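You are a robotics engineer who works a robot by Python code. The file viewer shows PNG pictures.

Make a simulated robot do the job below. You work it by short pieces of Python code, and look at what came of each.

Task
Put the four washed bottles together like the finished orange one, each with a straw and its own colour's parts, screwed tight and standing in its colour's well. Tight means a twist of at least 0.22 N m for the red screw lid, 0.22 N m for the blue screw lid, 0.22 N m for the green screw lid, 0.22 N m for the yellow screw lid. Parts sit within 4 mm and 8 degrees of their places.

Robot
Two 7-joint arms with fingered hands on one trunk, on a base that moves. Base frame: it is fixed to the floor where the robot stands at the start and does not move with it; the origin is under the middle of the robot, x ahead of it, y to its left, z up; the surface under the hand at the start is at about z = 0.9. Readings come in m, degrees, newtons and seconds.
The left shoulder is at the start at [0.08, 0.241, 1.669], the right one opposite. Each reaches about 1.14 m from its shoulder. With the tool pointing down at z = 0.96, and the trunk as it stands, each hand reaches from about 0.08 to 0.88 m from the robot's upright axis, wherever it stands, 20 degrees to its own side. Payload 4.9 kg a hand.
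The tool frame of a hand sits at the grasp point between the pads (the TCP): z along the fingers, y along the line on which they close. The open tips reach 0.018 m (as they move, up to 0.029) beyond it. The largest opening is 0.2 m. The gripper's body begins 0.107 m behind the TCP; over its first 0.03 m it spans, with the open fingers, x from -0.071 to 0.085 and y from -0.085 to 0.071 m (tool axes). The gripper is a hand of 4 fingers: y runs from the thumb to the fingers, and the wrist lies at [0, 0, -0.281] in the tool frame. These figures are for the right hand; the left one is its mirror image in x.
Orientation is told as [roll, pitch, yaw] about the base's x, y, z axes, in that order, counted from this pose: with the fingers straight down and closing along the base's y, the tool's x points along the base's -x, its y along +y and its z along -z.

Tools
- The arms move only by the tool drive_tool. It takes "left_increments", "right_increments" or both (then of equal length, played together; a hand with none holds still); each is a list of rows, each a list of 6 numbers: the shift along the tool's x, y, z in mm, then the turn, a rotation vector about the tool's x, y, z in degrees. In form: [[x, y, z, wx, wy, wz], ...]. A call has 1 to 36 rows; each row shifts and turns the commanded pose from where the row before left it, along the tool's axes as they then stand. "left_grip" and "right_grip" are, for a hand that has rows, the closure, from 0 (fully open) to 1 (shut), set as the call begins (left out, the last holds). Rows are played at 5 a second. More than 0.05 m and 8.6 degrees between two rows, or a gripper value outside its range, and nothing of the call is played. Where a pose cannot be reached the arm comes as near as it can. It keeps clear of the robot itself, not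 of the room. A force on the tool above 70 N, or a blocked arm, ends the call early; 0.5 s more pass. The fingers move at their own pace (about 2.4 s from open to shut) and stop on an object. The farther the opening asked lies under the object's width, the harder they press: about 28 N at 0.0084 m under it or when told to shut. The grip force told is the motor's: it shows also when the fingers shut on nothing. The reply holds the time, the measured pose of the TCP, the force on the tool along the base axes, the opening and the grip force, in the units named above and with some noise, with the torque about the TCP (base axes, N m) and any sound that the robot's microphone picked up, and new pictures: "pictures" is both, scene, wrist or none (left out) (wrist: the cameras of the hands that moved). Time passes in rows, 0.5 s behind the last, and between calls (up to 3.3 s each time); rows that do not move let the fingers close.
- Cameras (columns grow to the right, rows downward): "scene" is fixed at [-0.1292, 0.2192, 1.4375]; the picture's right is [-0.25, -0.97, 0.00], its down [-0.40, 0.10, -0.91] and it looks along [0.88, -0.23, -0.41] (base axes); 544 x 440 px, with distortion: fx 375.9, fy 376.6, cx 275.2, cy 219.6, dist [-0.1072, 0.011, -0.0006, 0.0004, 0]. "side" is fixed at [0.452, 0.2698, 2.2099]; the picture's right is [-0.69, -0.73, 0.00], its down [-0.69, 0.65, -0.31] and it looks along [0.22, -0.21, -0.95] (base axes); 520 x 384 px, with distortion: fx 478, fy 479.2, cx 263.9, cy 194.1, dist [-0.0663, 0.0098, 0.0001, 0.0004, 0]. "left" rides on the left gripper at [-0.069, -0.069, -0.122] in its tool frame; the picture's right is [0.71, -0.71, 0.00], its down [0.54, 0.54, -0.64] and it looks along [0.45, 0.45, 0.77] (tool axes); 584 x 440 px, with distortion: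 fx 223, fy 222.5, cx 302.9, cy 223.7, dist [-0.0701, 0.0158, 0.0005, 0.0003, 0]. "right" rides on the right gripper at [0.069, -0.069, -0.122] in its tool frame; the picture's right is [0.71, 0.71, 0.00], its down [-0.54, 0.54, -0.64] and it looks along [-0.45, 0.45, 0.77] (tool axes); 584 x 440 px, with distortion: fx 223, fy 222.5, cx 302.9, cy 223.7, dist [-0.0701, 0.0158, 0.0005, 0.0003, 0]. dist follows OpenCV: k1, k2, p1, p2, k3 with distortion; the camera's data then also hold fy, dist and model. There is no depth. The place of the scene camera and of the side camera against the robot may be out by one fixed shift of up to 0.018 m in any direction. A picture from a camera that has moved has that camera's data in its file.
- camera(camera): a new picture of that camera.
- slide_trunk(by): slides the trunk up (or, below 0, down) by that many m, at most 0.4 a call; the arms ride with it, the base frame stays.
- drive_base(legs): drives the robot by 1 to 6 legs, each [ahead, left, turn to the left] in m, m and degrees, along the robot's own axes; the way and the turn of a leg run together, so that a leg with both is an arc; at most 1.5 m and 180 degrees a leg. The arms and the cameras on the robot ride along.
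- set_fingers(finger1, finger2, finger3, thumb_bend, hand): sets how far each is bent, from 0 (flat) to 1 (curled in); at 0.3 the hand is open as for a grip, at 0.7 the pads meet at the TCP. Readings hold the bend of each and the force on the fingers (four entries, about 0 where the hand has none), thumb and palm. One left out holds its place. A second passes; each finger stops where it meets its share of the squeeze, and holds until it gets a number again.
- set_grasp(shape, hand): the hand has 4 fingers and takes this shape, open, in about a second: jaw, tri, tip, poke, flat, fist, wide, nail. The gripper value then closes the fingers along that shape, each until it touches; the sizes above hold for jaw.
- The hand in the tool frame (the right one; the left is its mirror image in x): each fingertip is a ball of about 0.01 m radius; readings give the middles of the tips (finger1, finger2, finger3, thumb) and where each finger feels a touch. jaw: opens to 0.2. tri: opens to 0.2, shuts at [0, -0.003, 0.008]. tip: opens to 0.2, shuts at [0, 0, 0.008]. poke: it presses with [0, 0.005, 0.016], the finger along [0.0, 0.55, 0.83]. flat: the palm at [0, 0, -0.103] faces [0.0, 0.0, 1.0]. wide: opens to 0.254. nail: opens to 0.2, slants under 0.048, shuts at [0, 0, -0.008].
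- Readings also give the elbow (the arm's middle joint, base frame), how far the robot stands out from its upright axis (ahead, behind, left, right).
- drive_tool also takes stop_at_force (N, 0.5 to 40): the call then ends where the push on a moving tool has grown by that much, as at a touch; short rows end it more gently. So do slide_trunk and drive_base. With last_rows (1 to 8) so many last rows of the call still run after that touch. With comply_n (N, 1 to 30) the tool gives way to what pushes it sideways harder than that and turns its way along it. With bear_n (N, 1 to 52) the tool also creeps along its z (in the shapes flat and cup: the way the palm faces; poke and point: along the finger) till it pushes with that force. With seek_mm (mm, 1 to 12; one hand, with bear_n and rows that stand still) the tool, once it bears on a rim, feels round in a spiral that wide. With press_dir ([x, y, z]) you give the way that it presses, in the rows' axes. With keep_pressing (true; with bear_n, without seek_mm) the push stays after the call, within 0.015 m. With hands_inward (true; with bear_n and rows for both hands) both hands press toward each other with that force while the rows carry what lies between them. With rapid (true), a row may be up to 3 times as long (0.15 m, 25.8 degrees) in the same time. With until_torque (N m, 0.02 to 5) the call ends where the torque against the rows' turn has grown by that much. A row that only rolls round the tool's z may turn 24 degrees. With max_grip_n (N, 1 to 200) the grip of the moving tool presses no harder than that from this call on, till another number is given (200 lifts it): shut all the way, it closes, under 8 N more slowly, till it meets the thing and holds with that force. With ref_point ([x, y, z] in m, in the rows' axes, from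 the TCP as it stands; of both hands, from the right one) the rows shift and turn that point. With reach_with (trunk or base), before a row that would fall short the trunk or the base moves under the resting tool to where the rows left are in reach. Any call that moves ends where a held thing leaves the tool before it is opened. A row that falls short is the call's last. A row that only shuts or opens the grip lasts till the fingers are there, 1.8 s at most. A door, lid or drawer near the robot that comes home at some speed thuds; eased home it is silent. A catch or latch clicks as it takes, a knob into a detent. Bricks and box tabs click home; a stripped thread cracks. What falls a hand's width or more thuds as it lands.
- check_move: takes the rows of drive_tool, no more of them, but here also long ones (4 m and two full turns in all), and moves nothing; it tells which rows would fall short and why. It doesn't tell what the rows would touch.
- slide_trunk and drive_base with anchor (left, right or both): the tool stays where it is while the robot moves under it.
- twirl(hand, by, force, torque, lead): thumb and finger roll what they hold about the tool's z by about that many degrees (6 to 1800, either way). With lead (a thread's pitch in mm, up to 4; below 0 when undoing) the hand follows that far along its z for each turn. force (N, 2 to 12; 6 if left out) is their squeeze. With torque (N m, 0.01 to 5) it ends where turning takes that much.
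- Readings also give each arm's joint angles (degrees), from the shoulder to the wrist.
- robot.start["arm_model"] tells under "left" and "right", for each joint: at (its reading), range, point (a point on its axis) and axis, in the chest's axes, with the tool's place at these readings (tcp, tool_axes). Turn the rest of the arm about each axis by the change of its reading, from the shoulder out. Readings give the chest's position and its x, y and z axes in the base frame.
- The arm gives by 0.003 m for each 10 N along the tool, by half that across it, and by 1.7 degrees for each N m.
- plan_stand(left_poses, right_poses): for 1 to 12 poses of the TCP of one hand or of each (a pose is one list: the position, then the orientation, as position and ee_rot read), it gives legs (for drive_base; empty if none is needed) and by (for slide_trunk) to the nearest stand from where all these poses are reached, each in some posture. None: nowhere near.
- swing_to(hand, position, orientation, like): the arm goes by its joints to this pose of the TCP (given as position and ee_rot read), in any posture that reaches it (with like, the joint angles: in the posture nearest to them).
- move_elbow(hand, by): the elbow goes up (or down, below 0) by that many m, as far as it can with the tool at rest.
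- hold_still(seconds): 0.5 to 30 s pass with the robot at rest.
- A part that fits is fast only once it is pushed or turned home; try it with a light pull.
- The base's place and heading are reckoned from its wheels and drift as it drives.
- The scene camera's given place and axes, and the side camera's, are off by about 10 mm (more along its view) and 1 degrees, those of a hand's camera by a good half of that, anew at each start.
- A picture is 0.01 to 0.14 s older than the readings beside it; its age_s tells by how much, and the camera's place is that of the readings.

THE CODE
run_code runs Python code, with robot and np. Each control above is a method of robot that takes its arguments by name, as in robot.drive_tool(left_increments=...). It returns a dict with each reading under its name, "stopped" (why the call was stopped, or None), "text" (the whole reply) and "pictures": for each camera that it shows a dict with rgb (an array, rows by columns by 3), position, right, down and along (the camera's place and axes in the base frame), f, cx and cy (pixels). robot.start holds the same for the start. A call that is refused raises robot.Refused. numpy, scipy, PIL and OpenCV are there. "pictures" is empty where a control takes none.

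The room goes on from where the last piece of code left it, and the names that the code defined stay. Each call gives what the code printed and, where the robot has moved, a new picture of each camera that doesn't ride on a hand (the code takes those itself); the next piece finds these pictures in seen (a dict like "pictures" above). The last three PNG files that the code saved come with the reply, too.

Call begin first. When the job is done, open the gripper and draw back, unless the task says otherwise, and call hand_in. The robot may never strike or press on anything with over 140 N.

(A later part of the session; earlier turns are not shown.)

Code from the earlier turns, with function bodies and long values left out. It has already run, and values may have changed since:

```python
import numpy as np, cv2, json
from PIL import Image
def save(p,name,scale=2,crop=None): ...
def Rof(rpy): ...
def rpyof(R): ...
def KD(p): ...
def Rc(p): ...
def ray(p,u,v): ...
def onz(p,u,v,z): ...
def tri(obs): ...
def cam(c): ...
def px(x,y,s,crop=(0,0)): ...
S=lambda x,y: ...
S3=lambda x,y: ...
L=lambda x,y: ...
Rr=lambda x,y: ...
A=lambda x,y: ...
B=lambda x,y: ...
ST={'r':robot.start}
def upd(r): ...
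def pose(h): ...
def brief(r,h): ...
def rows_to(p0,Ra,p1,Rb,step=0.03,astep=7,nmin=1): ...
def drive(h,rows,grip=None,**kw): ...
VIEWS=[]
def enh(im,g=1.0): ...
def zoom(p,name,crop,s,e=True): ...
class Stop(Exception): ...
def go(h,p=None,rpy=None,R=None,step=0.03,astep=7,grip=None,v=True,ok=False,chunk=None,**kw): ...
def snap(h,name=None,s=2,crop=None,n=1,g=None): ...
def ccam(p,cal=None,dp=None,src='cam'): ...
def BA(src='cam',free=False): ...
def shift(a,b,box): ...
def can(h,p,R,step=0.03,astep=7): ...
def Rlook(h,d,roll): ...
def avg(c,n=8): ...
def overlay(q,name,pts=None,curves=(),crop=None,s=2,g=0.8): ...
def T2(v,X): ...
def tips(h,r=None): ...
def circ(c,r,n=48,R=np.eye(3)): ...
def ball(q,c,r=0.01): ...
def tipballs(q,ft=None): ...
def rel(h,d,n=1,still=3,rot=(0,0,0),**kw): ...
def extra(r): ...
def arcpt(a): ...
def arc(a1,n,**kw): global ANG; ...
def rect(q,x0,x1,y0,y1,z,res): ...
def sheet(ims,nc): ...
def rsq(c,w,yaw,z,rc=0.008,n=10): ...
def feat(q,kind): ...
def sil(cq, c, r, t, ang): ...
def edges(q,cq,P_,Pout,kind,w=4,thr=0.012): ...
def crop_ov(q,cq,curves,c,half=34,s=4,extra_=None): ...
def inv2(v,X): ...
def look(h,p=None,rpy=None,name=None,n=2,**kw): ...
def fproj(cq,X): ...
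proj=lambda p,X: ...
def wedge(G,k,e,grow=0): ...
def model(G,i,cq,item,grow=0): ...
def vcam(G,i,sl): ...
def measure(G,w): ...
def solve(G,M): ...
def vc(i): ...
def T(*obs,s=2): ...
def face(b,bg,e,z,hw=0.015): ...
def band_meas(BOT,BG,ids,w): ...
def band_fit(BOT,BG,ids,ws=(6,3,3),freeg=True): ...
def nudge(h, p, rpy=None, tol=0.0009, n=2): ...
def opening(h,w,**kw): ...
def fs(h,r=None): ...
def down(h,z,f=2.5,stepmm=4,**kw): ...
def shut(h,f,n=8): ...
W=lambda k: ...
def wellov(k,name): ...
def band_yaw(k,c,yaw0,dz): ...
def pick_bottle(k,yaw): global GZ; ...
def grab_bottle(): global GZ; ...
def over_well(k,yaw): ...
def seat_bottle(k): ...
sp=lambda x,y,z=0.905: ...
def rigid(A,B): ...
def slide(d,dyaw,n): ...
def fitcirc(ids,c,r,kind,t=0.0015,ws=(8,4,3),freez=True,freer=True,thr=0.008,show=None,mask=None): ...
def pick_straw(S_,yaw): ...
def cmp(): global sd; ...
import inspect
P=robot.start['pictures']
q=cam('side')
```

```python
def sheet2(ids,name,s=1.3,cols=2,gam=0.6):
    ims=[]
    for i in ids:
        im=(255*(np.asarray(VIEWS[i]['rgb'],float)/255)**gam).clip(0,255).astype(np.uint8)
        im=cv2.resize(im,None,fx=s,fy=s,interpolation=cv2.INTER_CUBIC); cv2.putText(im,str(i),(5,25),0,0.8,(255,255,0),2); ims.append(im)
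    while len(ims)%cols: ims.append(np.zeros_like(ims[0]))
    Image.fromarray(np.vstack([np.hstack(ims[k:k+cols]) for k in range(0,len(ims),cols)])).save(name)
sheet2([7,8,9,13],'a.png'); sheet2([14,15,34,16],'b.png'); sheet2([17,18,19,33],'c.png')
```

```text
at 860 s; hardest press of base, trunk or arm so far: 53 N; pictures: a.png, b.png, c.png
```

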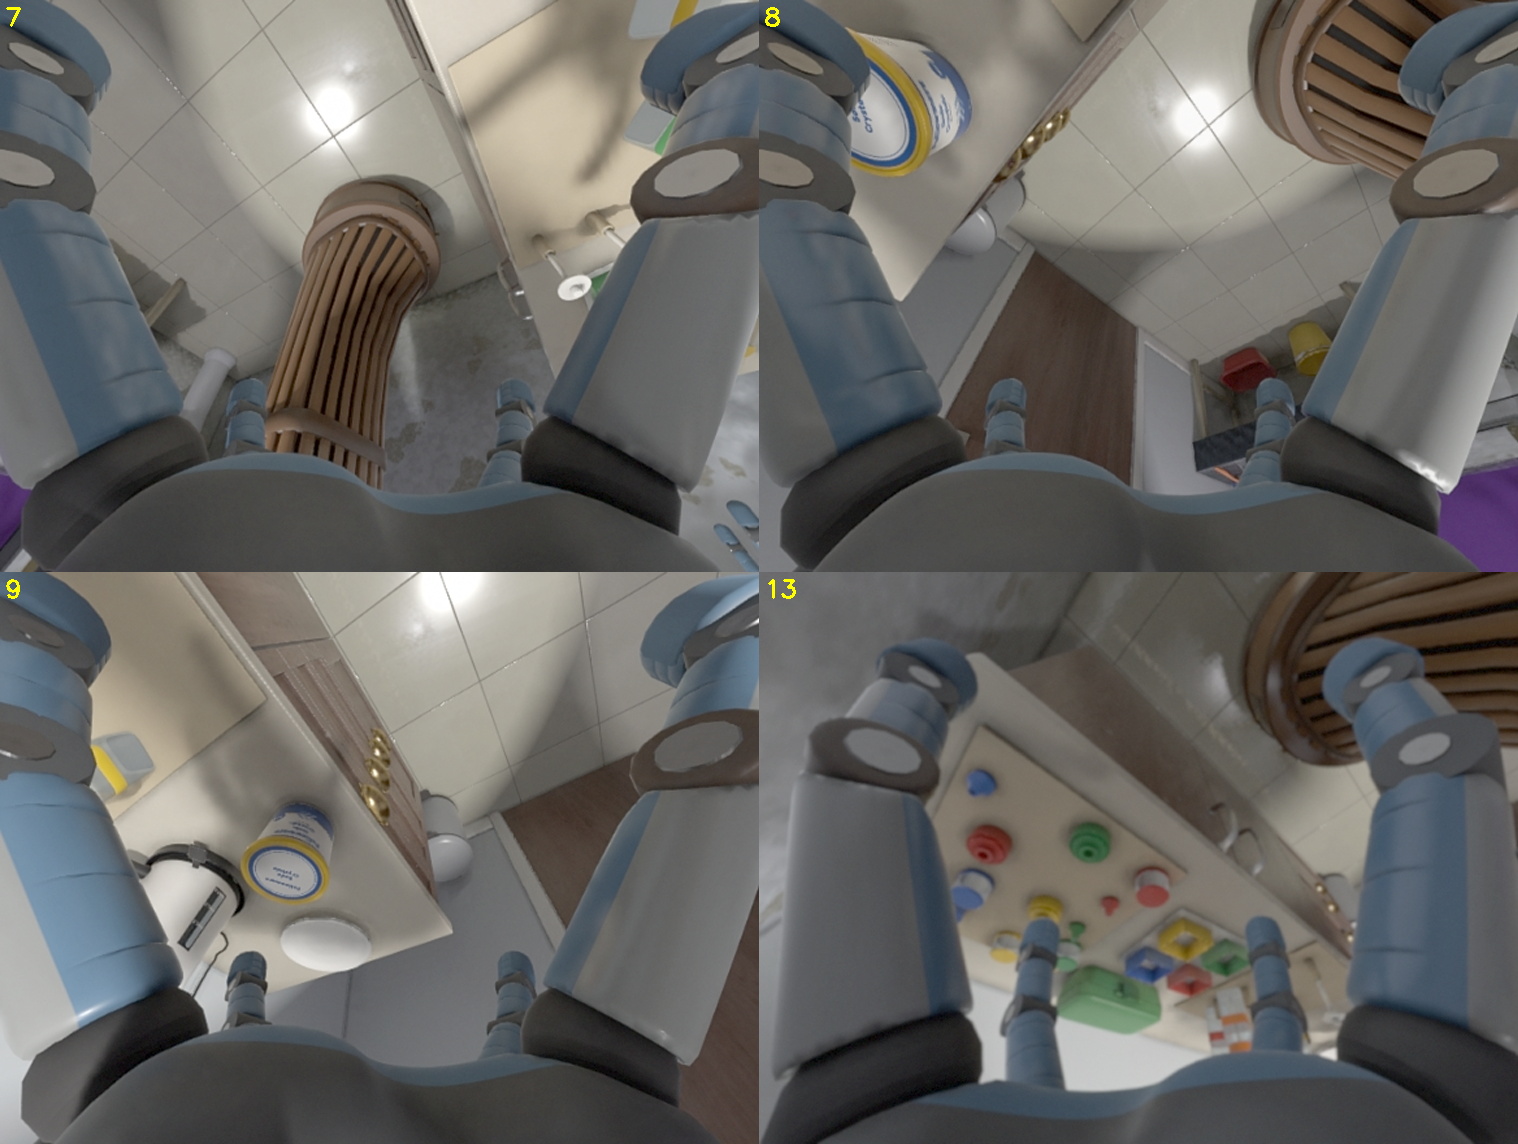

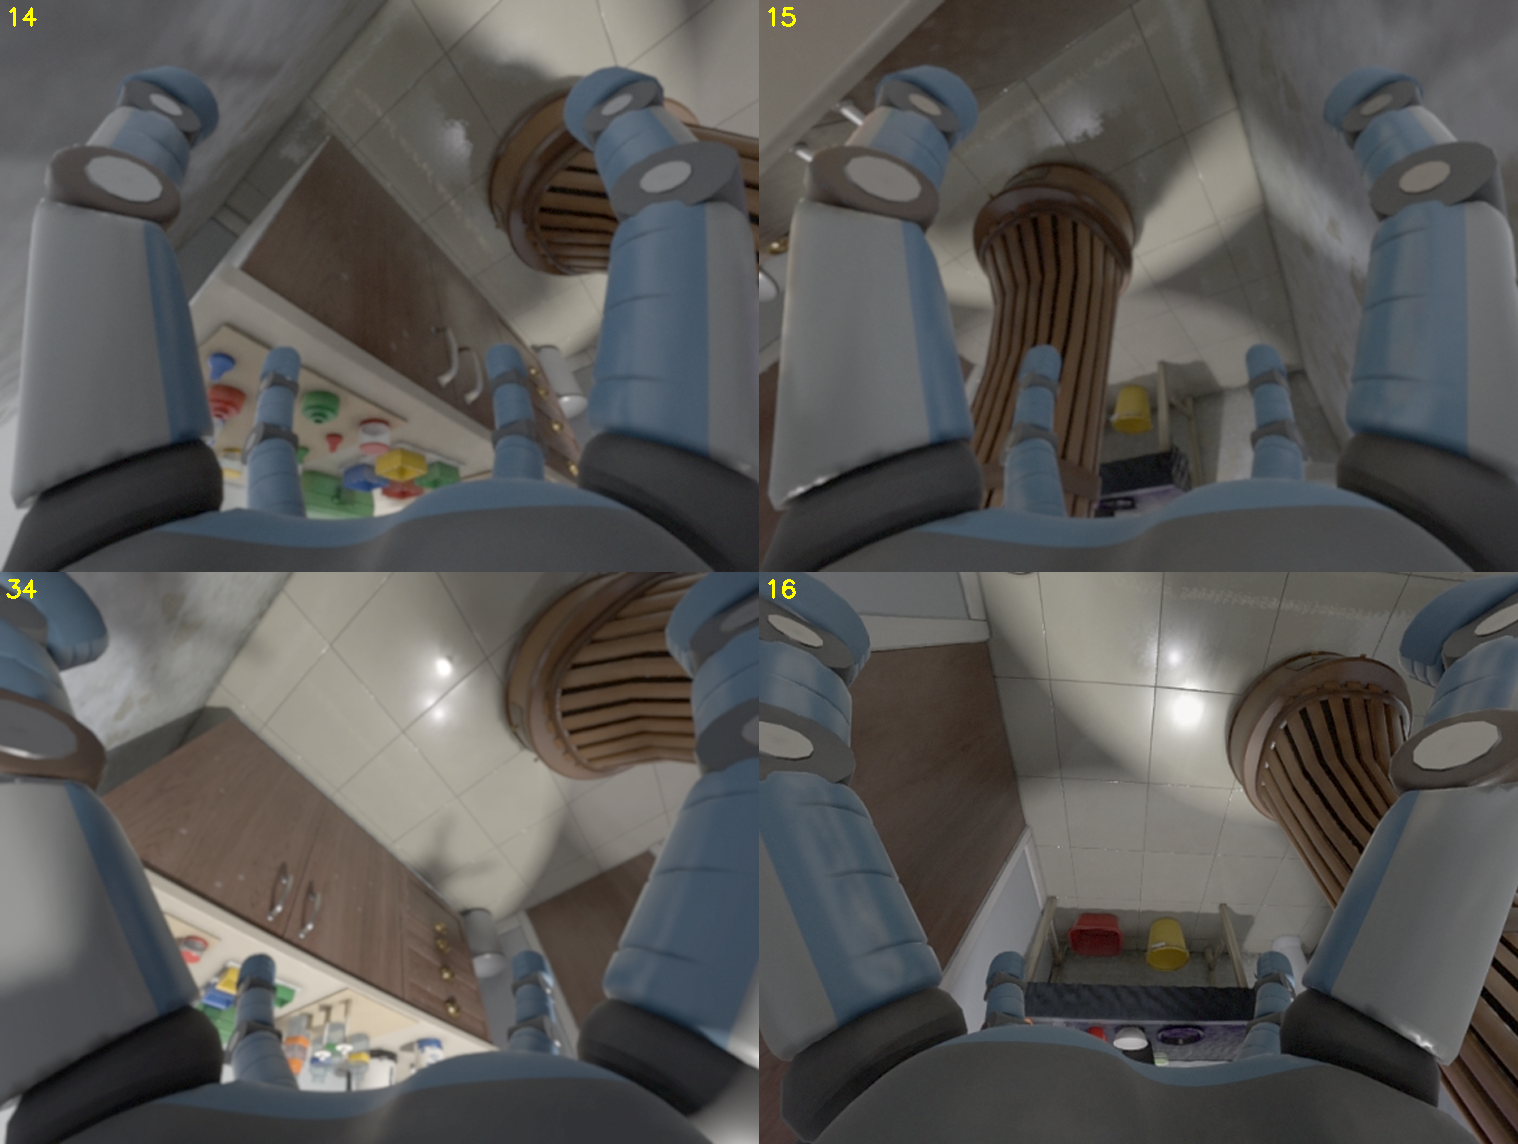

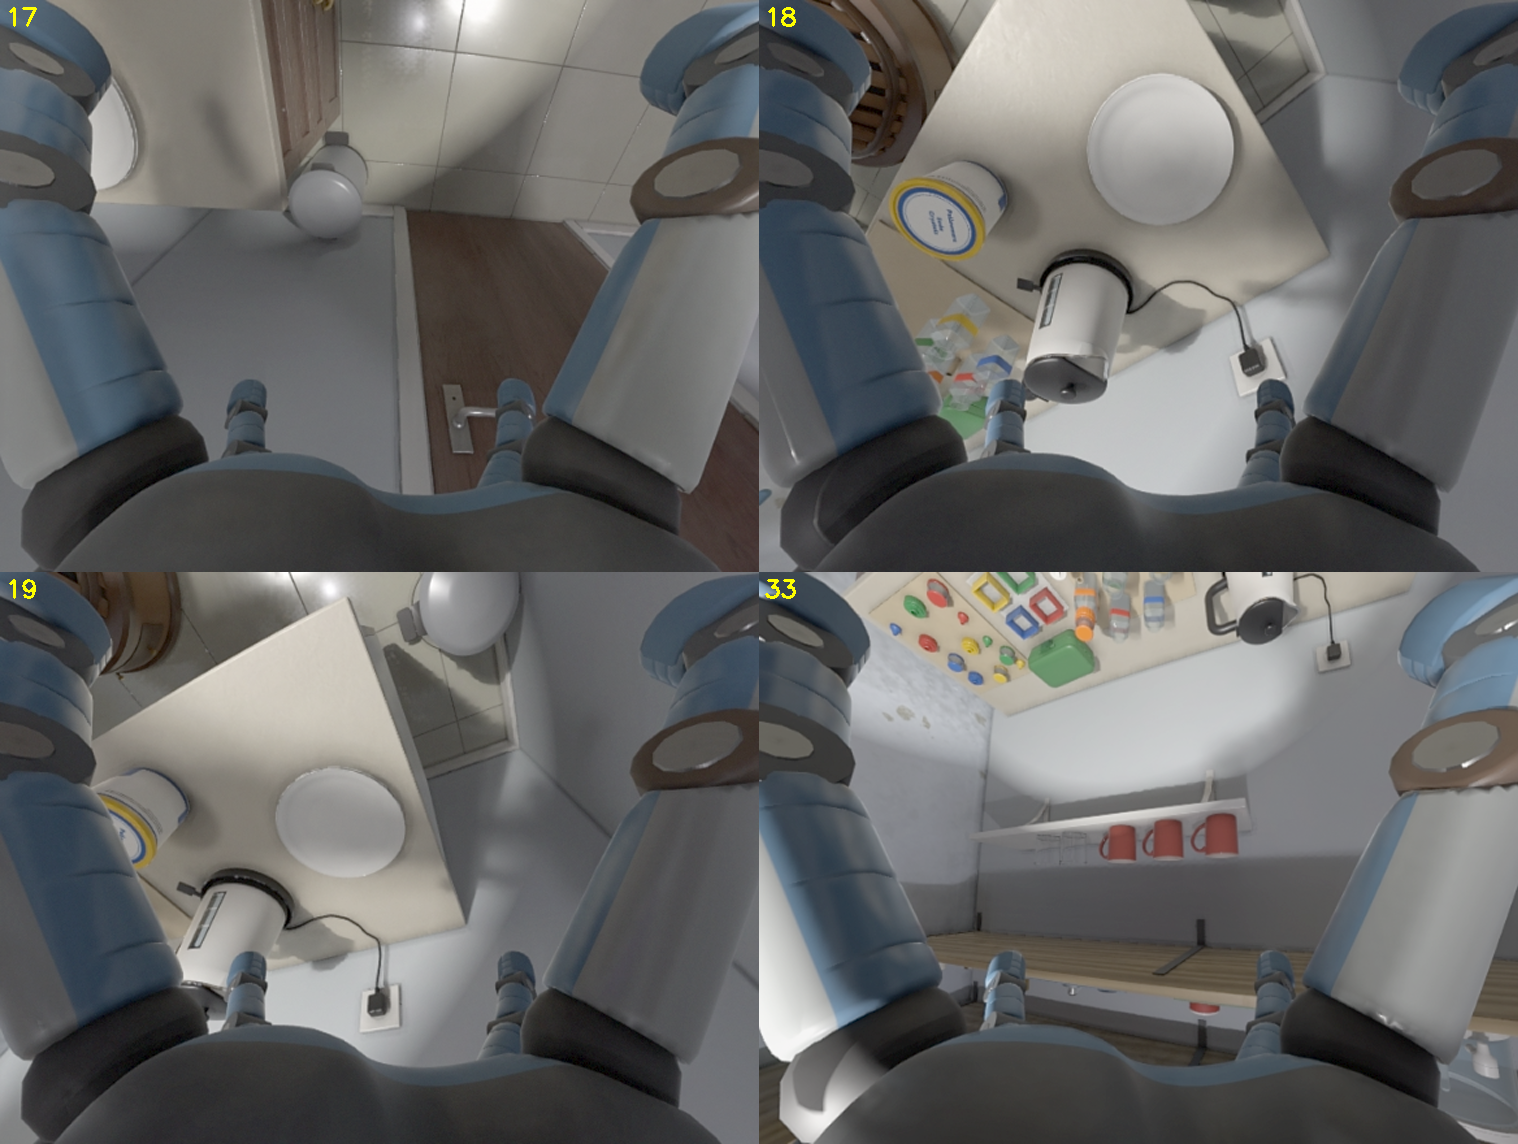

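```python
opening('right',0.07)
q=look('right',(0.647,-0.366,1.10),(0,0,55),n=3); i1=len(VIEWS)-1
q=look('right',(0.647,-0.366,0.99),(0,0,55),n=3); i2=len(VIEWS)-1
for i,nm in((i1,'a.png'),(i2,'b.png')):
    zoom(VIEWS[i],nm,(150,40,450,300),4)
print(i1,i2, ST['r']['right_elbow'])
```

```text
view 99 [ 0.6466 -0.3654  1.1003] [-0.1299  0.1094 54.857 ]
view 100 [ 0.6468 -0.363   0.9893] [-0.2376 -0.0531 54.8984]
99 100 [0.2571, -0.4109, 1.4225]
at 871 s; hardest press of base, trunk or arm so far: 53 N; pictures: scene, side, a.png, b.png
```

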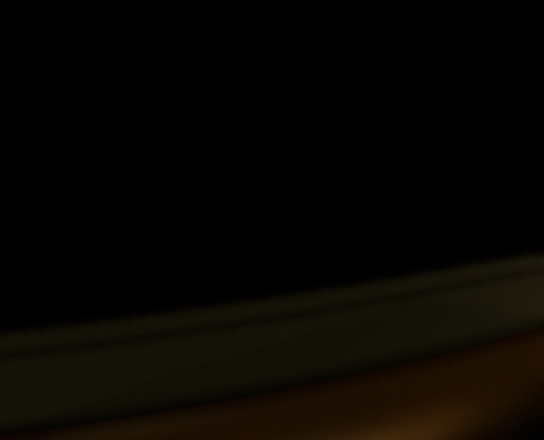

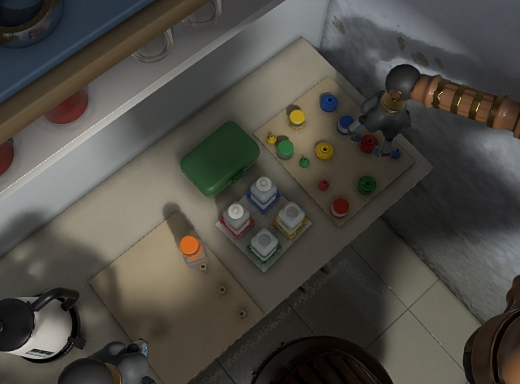

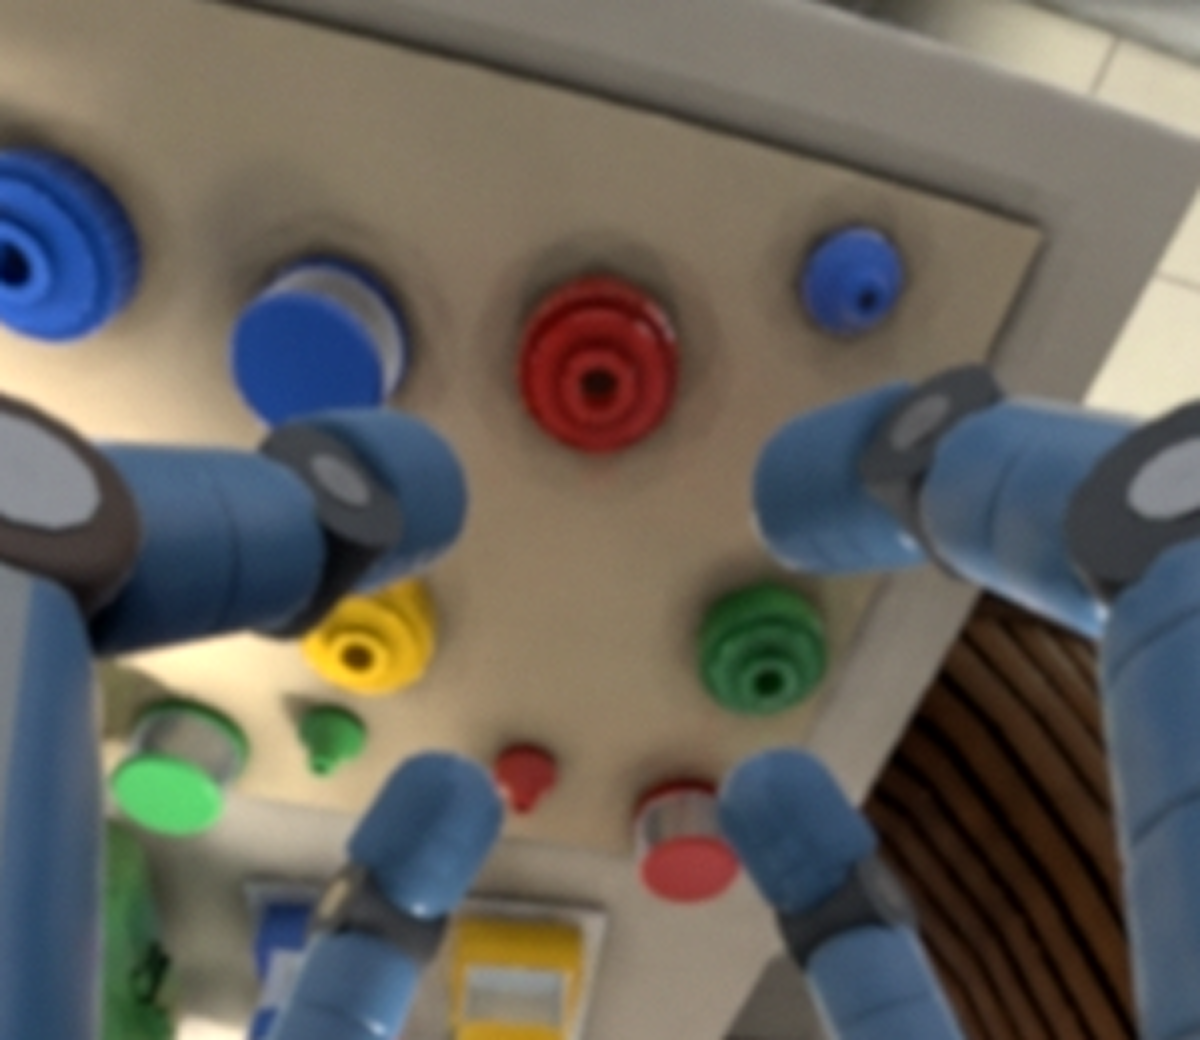

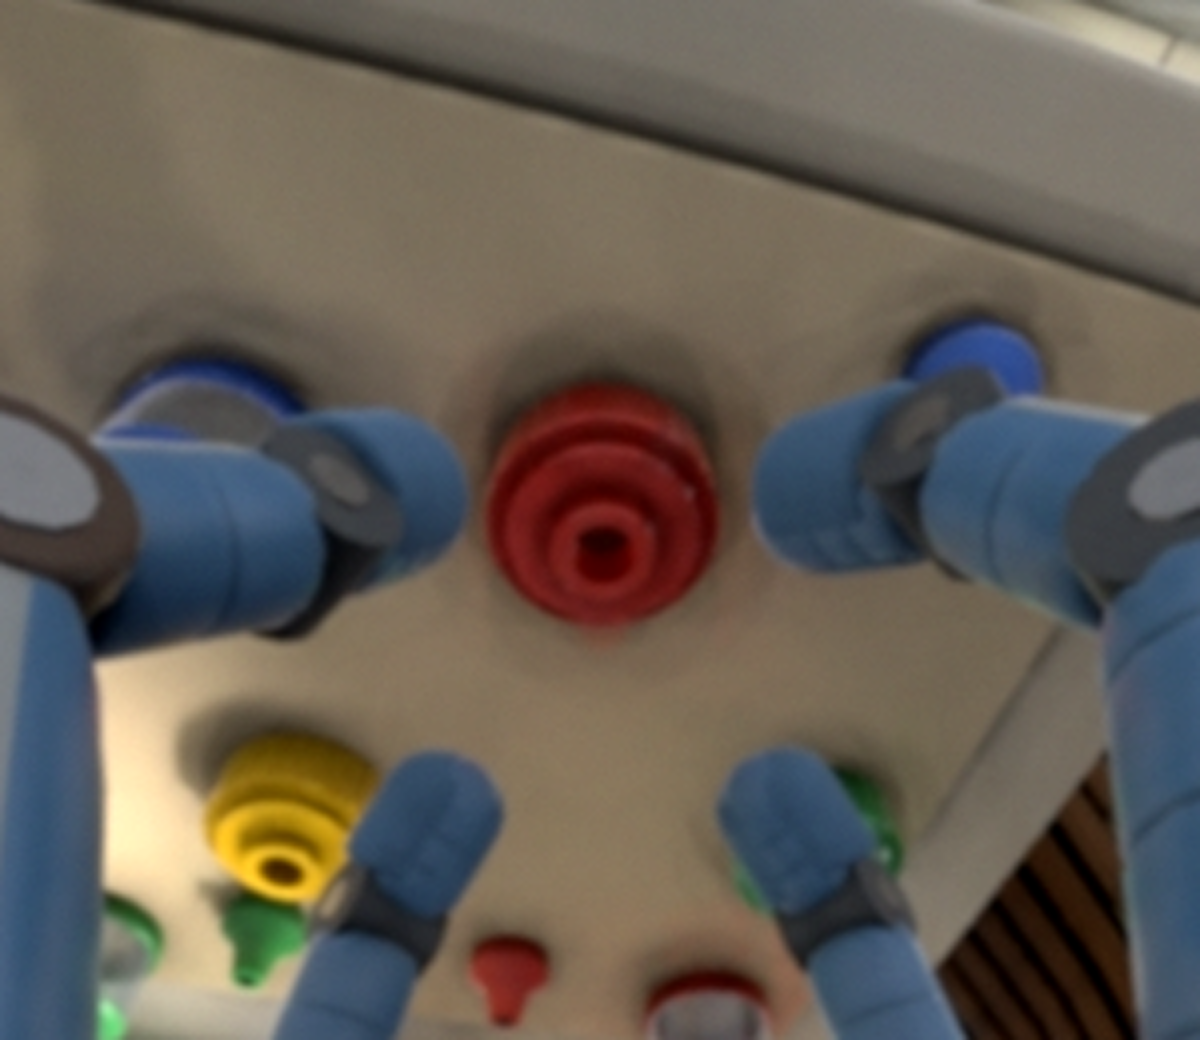

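```python
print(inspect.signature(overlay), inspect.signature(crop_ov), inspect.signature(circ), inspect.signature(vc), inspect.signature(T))
def lidc(c,prof=((0.024,0.906),(0.024,0.924),(0.0185,0.931),(0.009,0.939),(0.005,0.939))):
    return [circ((c[0],c[1],z),r) for r,z in prof]
def ovz(i,c,curves,half=45,s=8,gam=0.7):
    q=vc(i) if isinstance(i,int) else i
    u=np.array(proj(q,np.array(c,float))).ravel()[:2]
    x0,y0=int(round(u[0]))-half,int(round(u[1]))-half
    im=np.asarray(q['rgb']); im=np.pad(im,((200,200),(200,200),(0,0)))[y0+200:y0+200+2*half,x0+200:x0+200+2*half]
    im=(255*(im.astype(float)/255)**gam).clip(0,255).astype(np.uint8)
    im=np.ascontiguousarray(cv2.resize(im,None,fx=s,fy=s,interpolation=cv2.INTER_CUBIC))
    for cv in curves:
        for p_ in np.asarray(cv):
            uu=np.array(proj(q,p_)).ravel()[:2]
            cv2.circle(im,(int((uu[0]-x0+0.5)*s),int((uu[1]-y0+0.5)*s)),1,(0,255,255),-1)
    return im
def put(ims,name,cols=2):
    ims=list(ims)
    while len(ims)%cols: ims.append(np.zeros_like(ims[0]))
    Image.fromarray(np.vstack([np.hstack(ims[k:k+cols]) for k in range(0,len(ims),cols)])).save(name)
print(np.shape(circ((0,0,0),0.02)))
put([ovz(99,(0.647,-0.366,0.92),lidc((0.647,-0.366)),40),ovz(100,(0.647,-0.366,0.92),lidc((0.647,-0.366)),40),ovz(99,(0.721,-0.251,0.92),lidc((0.721,-0.251)),40),ovz(100,(0.721,-0.251,0.92),lidc((0.721,-0.251)),40)],'a.png')
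```

```text
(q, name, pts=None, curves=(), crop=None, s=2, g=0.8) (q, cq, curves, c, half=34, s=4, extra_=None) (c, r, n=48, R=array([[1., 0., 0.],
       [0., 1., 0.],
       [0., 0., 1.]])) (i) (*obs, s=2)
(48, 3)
at 871 s; hardest press of base, trunk or arm so far: 53 N; pictures: a.png
```

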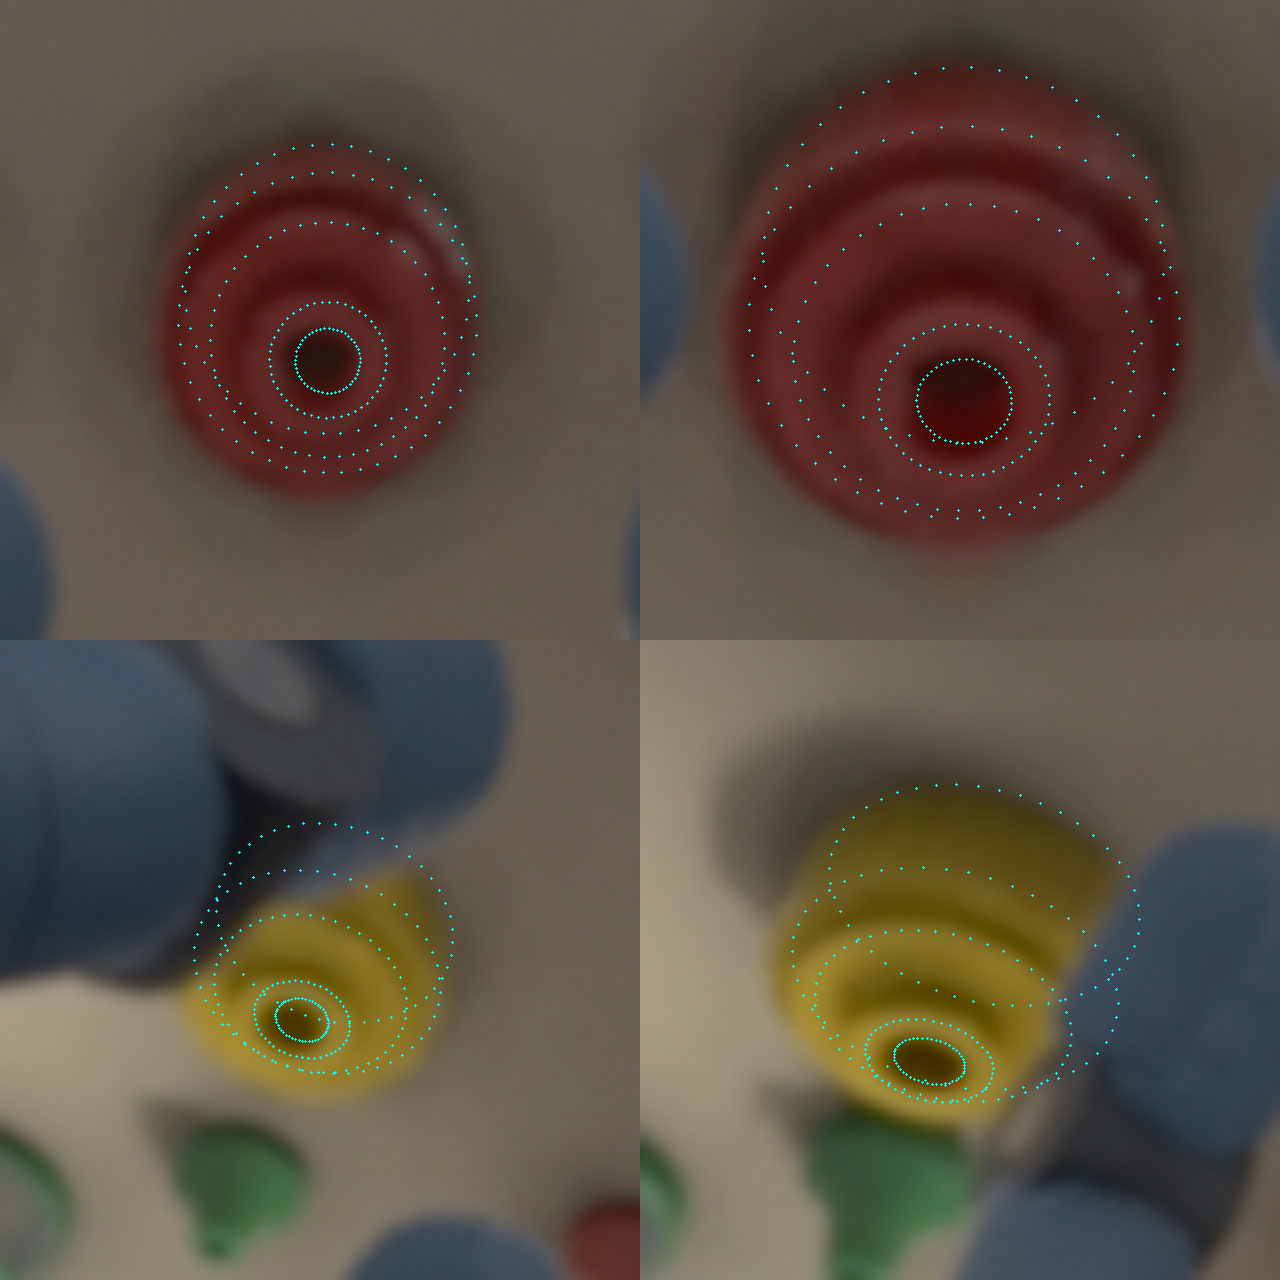

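```python
LID={'r':np.array([0.648,-0.3655]),'g':np.array([0.564,-0.264]),'y':np.array([0.7215,-0.251]),'b':np.array([0.823,-0.378])}
go('right',(0.648,-0.3655,0.965),(0,0,55)); nudge('right',(0.648,-0.3655,0.965),(0,0,55))
r=down('right',0.922,f=2.5,stepmm=3); print(r['stopped'], pose('right')[0]); fs('right')
q=look('right',n=2); zoom(q,'a.png',(150,40,450,300),3)
print(tips('right'))
```

```text
right t=871.5 pos [ 0.6496 -0.3652  0.965 ] rot [0.4, 0.1, 55.0] F [-0.8, 0.6, -0.5] T [-0.03, 0.0, -0.02] open 0.0702 gf 0.0 stop None
   elbow [0.2648, -0.4089, 1.4033] out [0.629, 0.3, 0.664, 0.763] q [84.6, 80.6, -112.1, 92.6, 78.9, -68.9, -132.4]
at [ 0.6481 -0.3658  0.9644] err mm [-0.1  0.3  0.6] rot [-0.1 -0.1 55. ]
stopped in row 14 (right hand): the force on the tool changed by as much as was asked; the commanded pose now lies on the row's line, as far along as the tool got [ 0.6491 -0.3672  0.9273]
right pos [0.6491, -0.3672, 0.9273] open 0.0699 gf 0.0 ff [0.4, 0.0, 0.4, 0.1, 0.1, 0.1] F [0.5, 0.6, 1.0] T [-0.02, 0.0, 0.01] ['right_touch: [[0.0423, -0.0001, 0.0195], -, [-0.0437, 0.0009, 0.0204], -]'] stopped in row 14 (right hand): the force on the tool changed by as much as was asked; the commanded pose now lies on the row's line, as far along as the tool got
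view 101 [ 0.6482 -0.3664  0.9277] [-0.0958 -0.0025 54.9154]
[[ 0.6229 -0.4041  0.919 ]
 [ 0.6131 -0.3424  0.9183]
 [ 0.6749 -0.3306  0.9192]
 [ 0.6866 -0.3926  0.919 ]]
at 879 s; hardest press of base, trunk or arm so far: 53 N; pictures: scene, side, a.png
```

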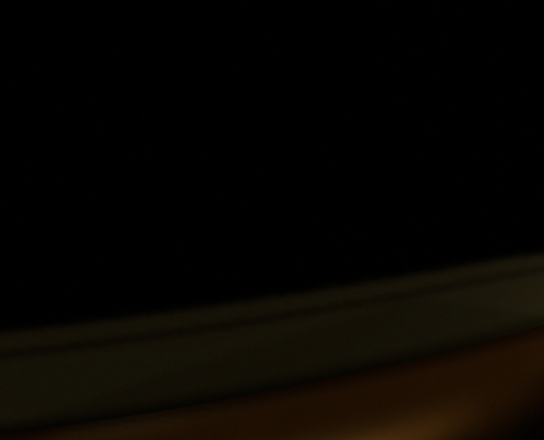

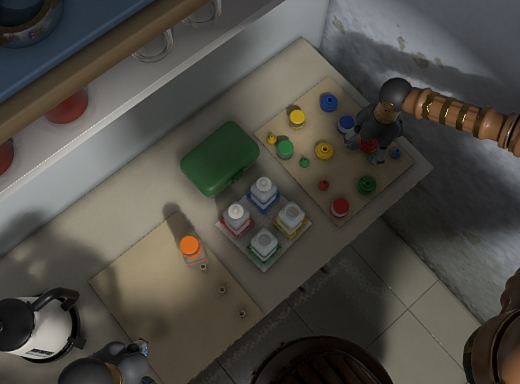

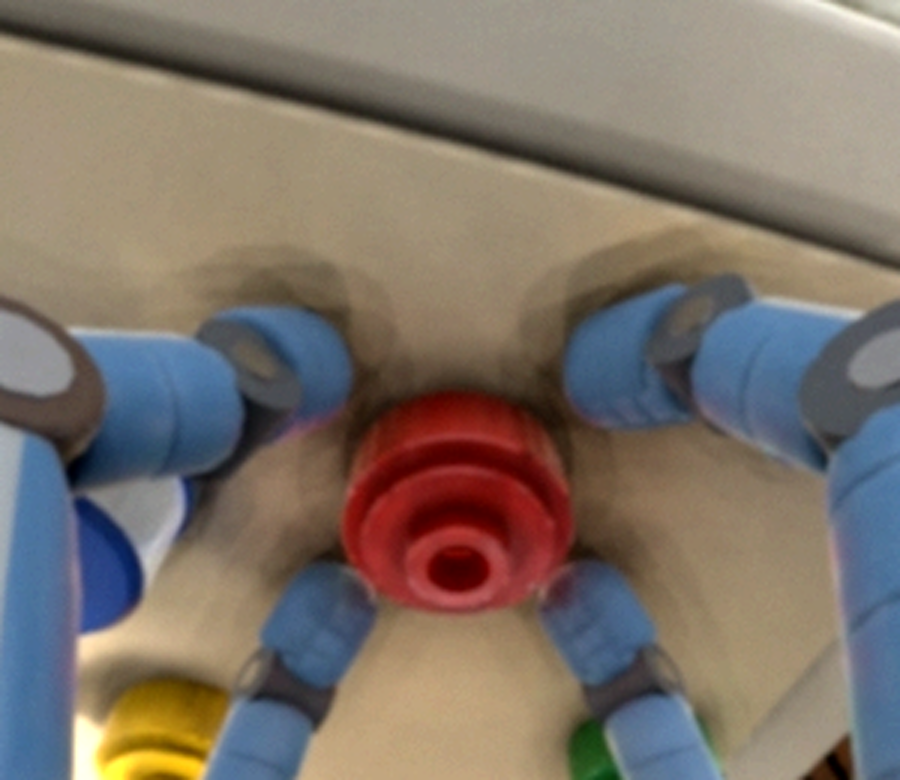

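```python
rel('right',[0,0,1.2]); print(pose('right')[0])
shut('right',10); fs('right')
shut('right',22,n=4); fs('right')
ZG=pose('right')[0][2]; print('grip z',ZG, ST['r']['right_fingertips'])
rel('right',[0,0,30],n=5); fs('right')
q=look('right',n=2); zoom(q,'a.png',(200,100,400,280),5)
```

```text
[ 0.6473 -0.3652  0.9292]
right pos [0.6474, -0.3652, 0.9291] open 0.0468 gf 10.3 ff [8.5, 8.9, 9.5, 0.0, 9.0, 0.0] F [-0.33, -0.25, -0.32] T [0.03, 0.0, 0.02] ['right_touch: [[0.0246, -0.0013, 0.0077], [0.0008, 0.0257, 0.0085], [-0.0264, 0.0006, 0.0082], [-0.0005, -0.0251, 0.0071]]'] None
right pos [0.6474, -0.3652, 0.9291] open 0.0468 gf 10.3 ff [8.5, 8.9, 9.5, 0.0, 9.0, 0.0] F [-0.33, -0.25, -0.32] T [0.03, 0.0, 0.02] ['right_touch: [[0.0246, -0.0013, 0.0077], [0.0008, 0.0257, 0.0085], [-0.0264, 0.0006, 0.0082], [-0.0005, -0.0251, 0.0071]]'] None
right pos [0.6474, -0.3652, 0.9291] open 0.0474 gf 21.7 ff [18.2, 19.0, 20.0, 0.0, 19.8, 0.1] F [-0.16, -0.24, 0.02] T [0.0, -0.01, 0.0] ['right_touch: [[0.0254, -0.0009, 0.0069], [0.0012, 0.026, 0.0079], [-0.0261, 0.0003, 0.008], [-0.0007, -0.025, 0.0069]]'] None
right pos [0.6474, -0.3652, 0.9291] open 0.0474 gf 21.7 ff [18.2, 19.0, 20.0, 0.0, 19.8, 0.1] F [-0.16, -0.24, 0.02] T [0.0, -0.01, 0.0] ['right_touch: [[0.0254, -0.0009, 0.0069], [0.0012, 0.026, 0.0079], [-0.0261, 0.0003, 0.008], [-0.0007, -0.025, 0.0069]]'] None
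grip z 0.9291 [[0.0331, 0.0004, 0.0073], [0.0003, 0.0317, 0.0079], [-0.0324, -0.0002, 0.008], [-0.0005, -0.0321, 0.0065]]
right pos [0.6472, -0.3647, 0.9593] open 0.0471 gf 21.7 ff [18.9, 18.9, 20.0, 0.0, 19.8, 0.1] F [0.32, 0.16, 0.05] T [0.0, -0.01, 0.01] ['right_touch: [[0.0244, -0.0013, 0.0069], [0.0012, 0.0266, 0.0072], [-0.0256, 0.0008, 0.0083], [-0.0008, -0.0247, 0.0067]]'] None
view 102 [ 0.6466 -0.3664  0.9586] [-0.0005 -0.0658 54.9858]
at 888 s; hardest press of base, trunk or arm so far: 53 N; pictures: scene, side, a.png
```

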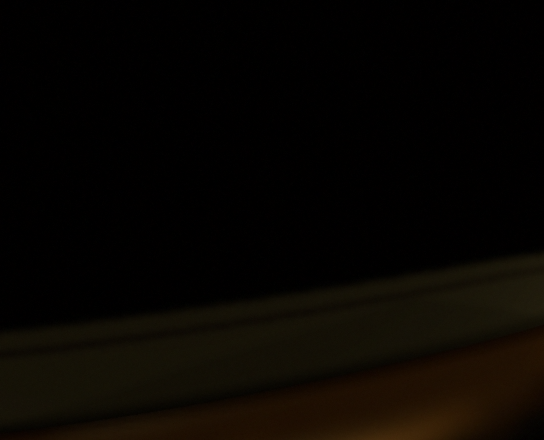

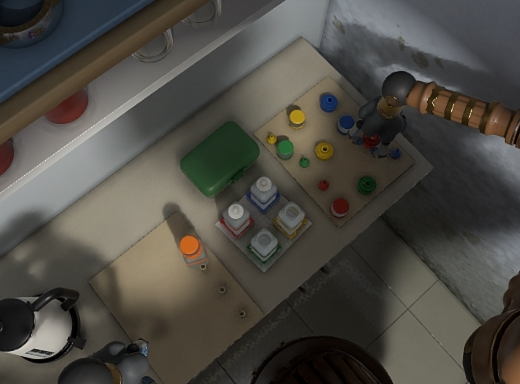

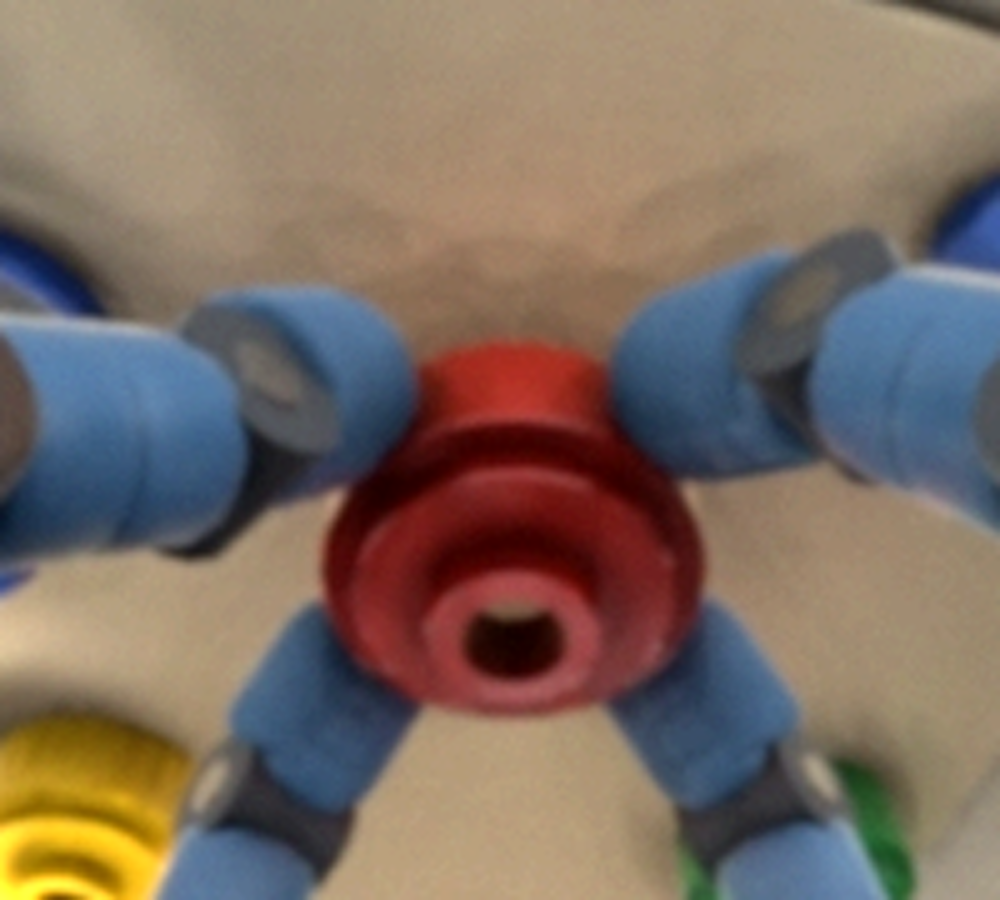

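```python
go('right',(0.647,-0.366,1.13),(0,0,55),v=False)
NK={'r':np.array([0.7403,0.0811]),'b':np.array([0.7432,-0.022]),'y':np.array([0.641,-0.025]),'g':np.array([0.636,0.077])}
go('right',(*NK['r'],1.13),(0,0,10))
def chk(h,deg,n=None):
    n=n or int(np.ceil(abs(deg)/20))
    r=robot.check_move(**{h+'_increments':[[0,0,0,0,0,deg/n]]*n}); return r['text'] if isinstance(r,dict) else r
print(chk('right',200)); print(chk('right',-95))
q=look('right',(*NK['r'],1.10),(0,0,10),n=3); ia=len(VIEWS)-1
q=look('right',(*NK['r'],1.10),(0,0,100),n=3); ib=len(VIEWS)-1
def neckov(i,k):
    q=VIEWS[i]; t=np.array(q['tcp'])
    return ovz(i,(*NK[k],1.05),[circ((*NK[k],1.037),0.0197),circ((*NK[k],1.015),0.020),circ((t[0],t[1],t[2]-0.0216),0.0255),circ((t[0],t[1],t[2]+0.009),0.0105)],55,6)
put([neckov(ia,'r'),neckov(ib,'r')],'a.png')
print(ST['r']['right_elbow'],ST['r']['right_joint angles'])
```

```text
right t=901.7 pos [0.7366 0.079  1.1301] rot [0.0, 0.2, 10.5] F [-0.2, -0.5, -0.2] T [0.03, 0.02, -0.01] open 0.0471 gf 21.9 stop None
   elbow [0.509, -0.2717, 1.4125] out [0.72, 0.3, 0.666, 0.62] q [48.2, 80.1, -92.7, 110.7, 79.7, -91.1, -37.1]
every row is in reach
right fingertips at the last pose, as now bent (base frame): [[0.77, 0.073, 1.122], [0.733, 0.047, 1.123], [0.706, 0.084, 1.122], [0.743, 0.11, 1.123]]
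every row is in reach
right fingertips at the last pose, as now bent (base frame): [[0.746, 0.048, 1.123], [0.707, 0.071, 1.123], [0.73, 0.11, 1.122], [0.769, 0.087, 1.122]]
view 103 [0.7395 0.0804 1.1009] [0.0203 0.2946 9.9541]
view 104 [0.7408 0.0818 1.099 ] [-0.3371  0.0583 99.6533]
[0.5132, -0.2665, 1.4363] [47.1, 83.2, -99.1, 109.3, 80.0, -83.5, -125.7]
at 909 s; hardest press of base, trunk or arm so far: 53 N; pictures: scene, side, a.png
```

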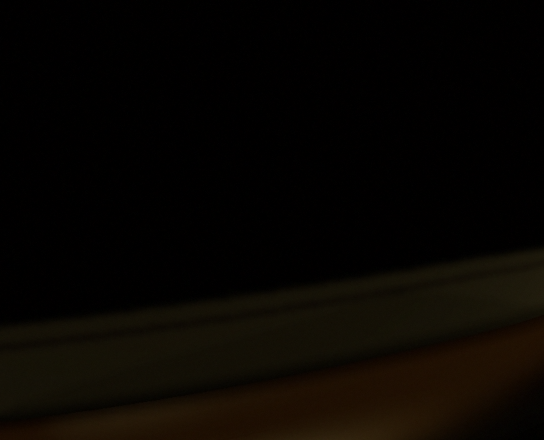

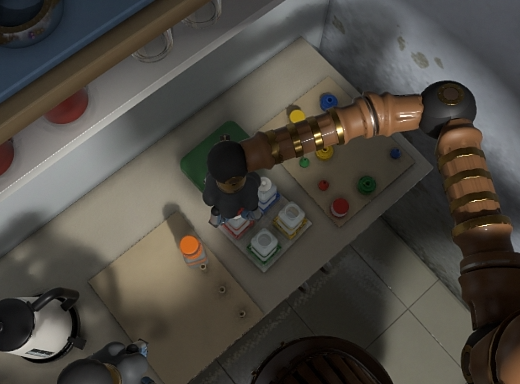

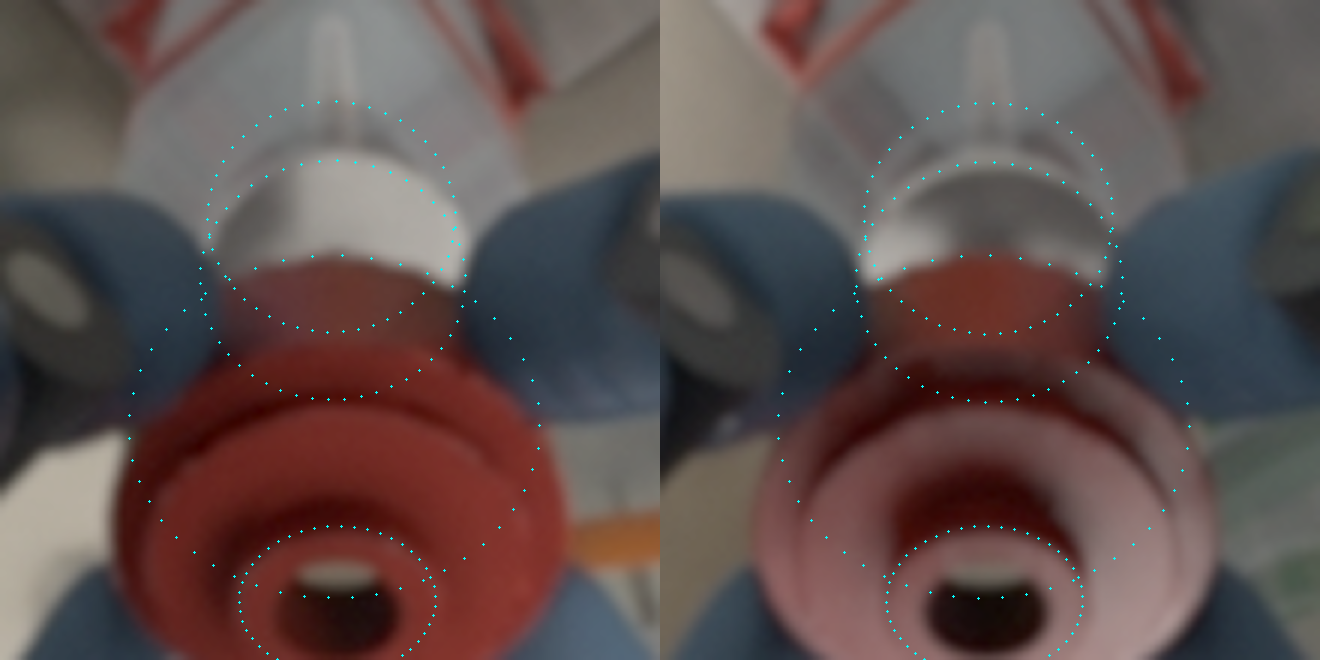

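```python
NK['r']=np.array([0.7401,0.0815])
go('right',(*NK['r'],1.078),(0,0,100),v=False); nudge('right',(*NK['r'],1.078),(0,0,100),tol=0.0006)
r=down('right',1.034,f=3,stepmm=2); fs('right'); print(rpyof(pose('right')[1]))
r=upd(robot.hold_still(seconds=1)); fs('right')
q=look('right',n=2); put([neckov(len(VIEWS)-1,'r')],'a.png',1)
```

```text
at [0.7394 0.0817 1.0775] err mm [ 0.7 -0.2  0.5] rot [-0.2  0.1 99.5]
right pos [0.7405, 0.0812, 1.0471] open 0.0474 gf 22.0 ff [18.7, 20.1, 20.0, 0.0, 20.6, 0.1] F [-0.7, 0.3, 0.1] T [-0.02, 0.01, 0.01] ['right_touch: [[0.0252, -0.0005, 0.0074], [0.0005, 0.025, 0.006], [-0.0258, -0.0009, 0.0077], [-0.0008, -0.0252, 0.0065]]'] stopped in row 18 (right hand): the force on the tool changed by as much as was asked; the commanded pose now lies on the row's line, as far along as the tool got
[-0.1  0.1 99.6]
right pos [0.7404, 0.0812, 1.0471] open 0.0474 gf 22.1 ff [18.7, 19.8, 20.1, 0.0, 20.7, 0.0] F [-0.12, -0.28, -0.3] T [0.01, -0.05, 0.0] ['right_touch: [[0.0251, -0.0003, 0.0074], [0.0008, 0.0259, 0.0073], [-0.0254, 0.0003, 0.0075], [-0.0014, -0.0243, 0.0074]]'] None
view 105 [0.7397 0.0818 1.0469] [-0.1476  0.0894 99.6717]
at 919 s; hardest press of base, trunk or arm so far: 53 N; pictures: scene, side, a.png
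```

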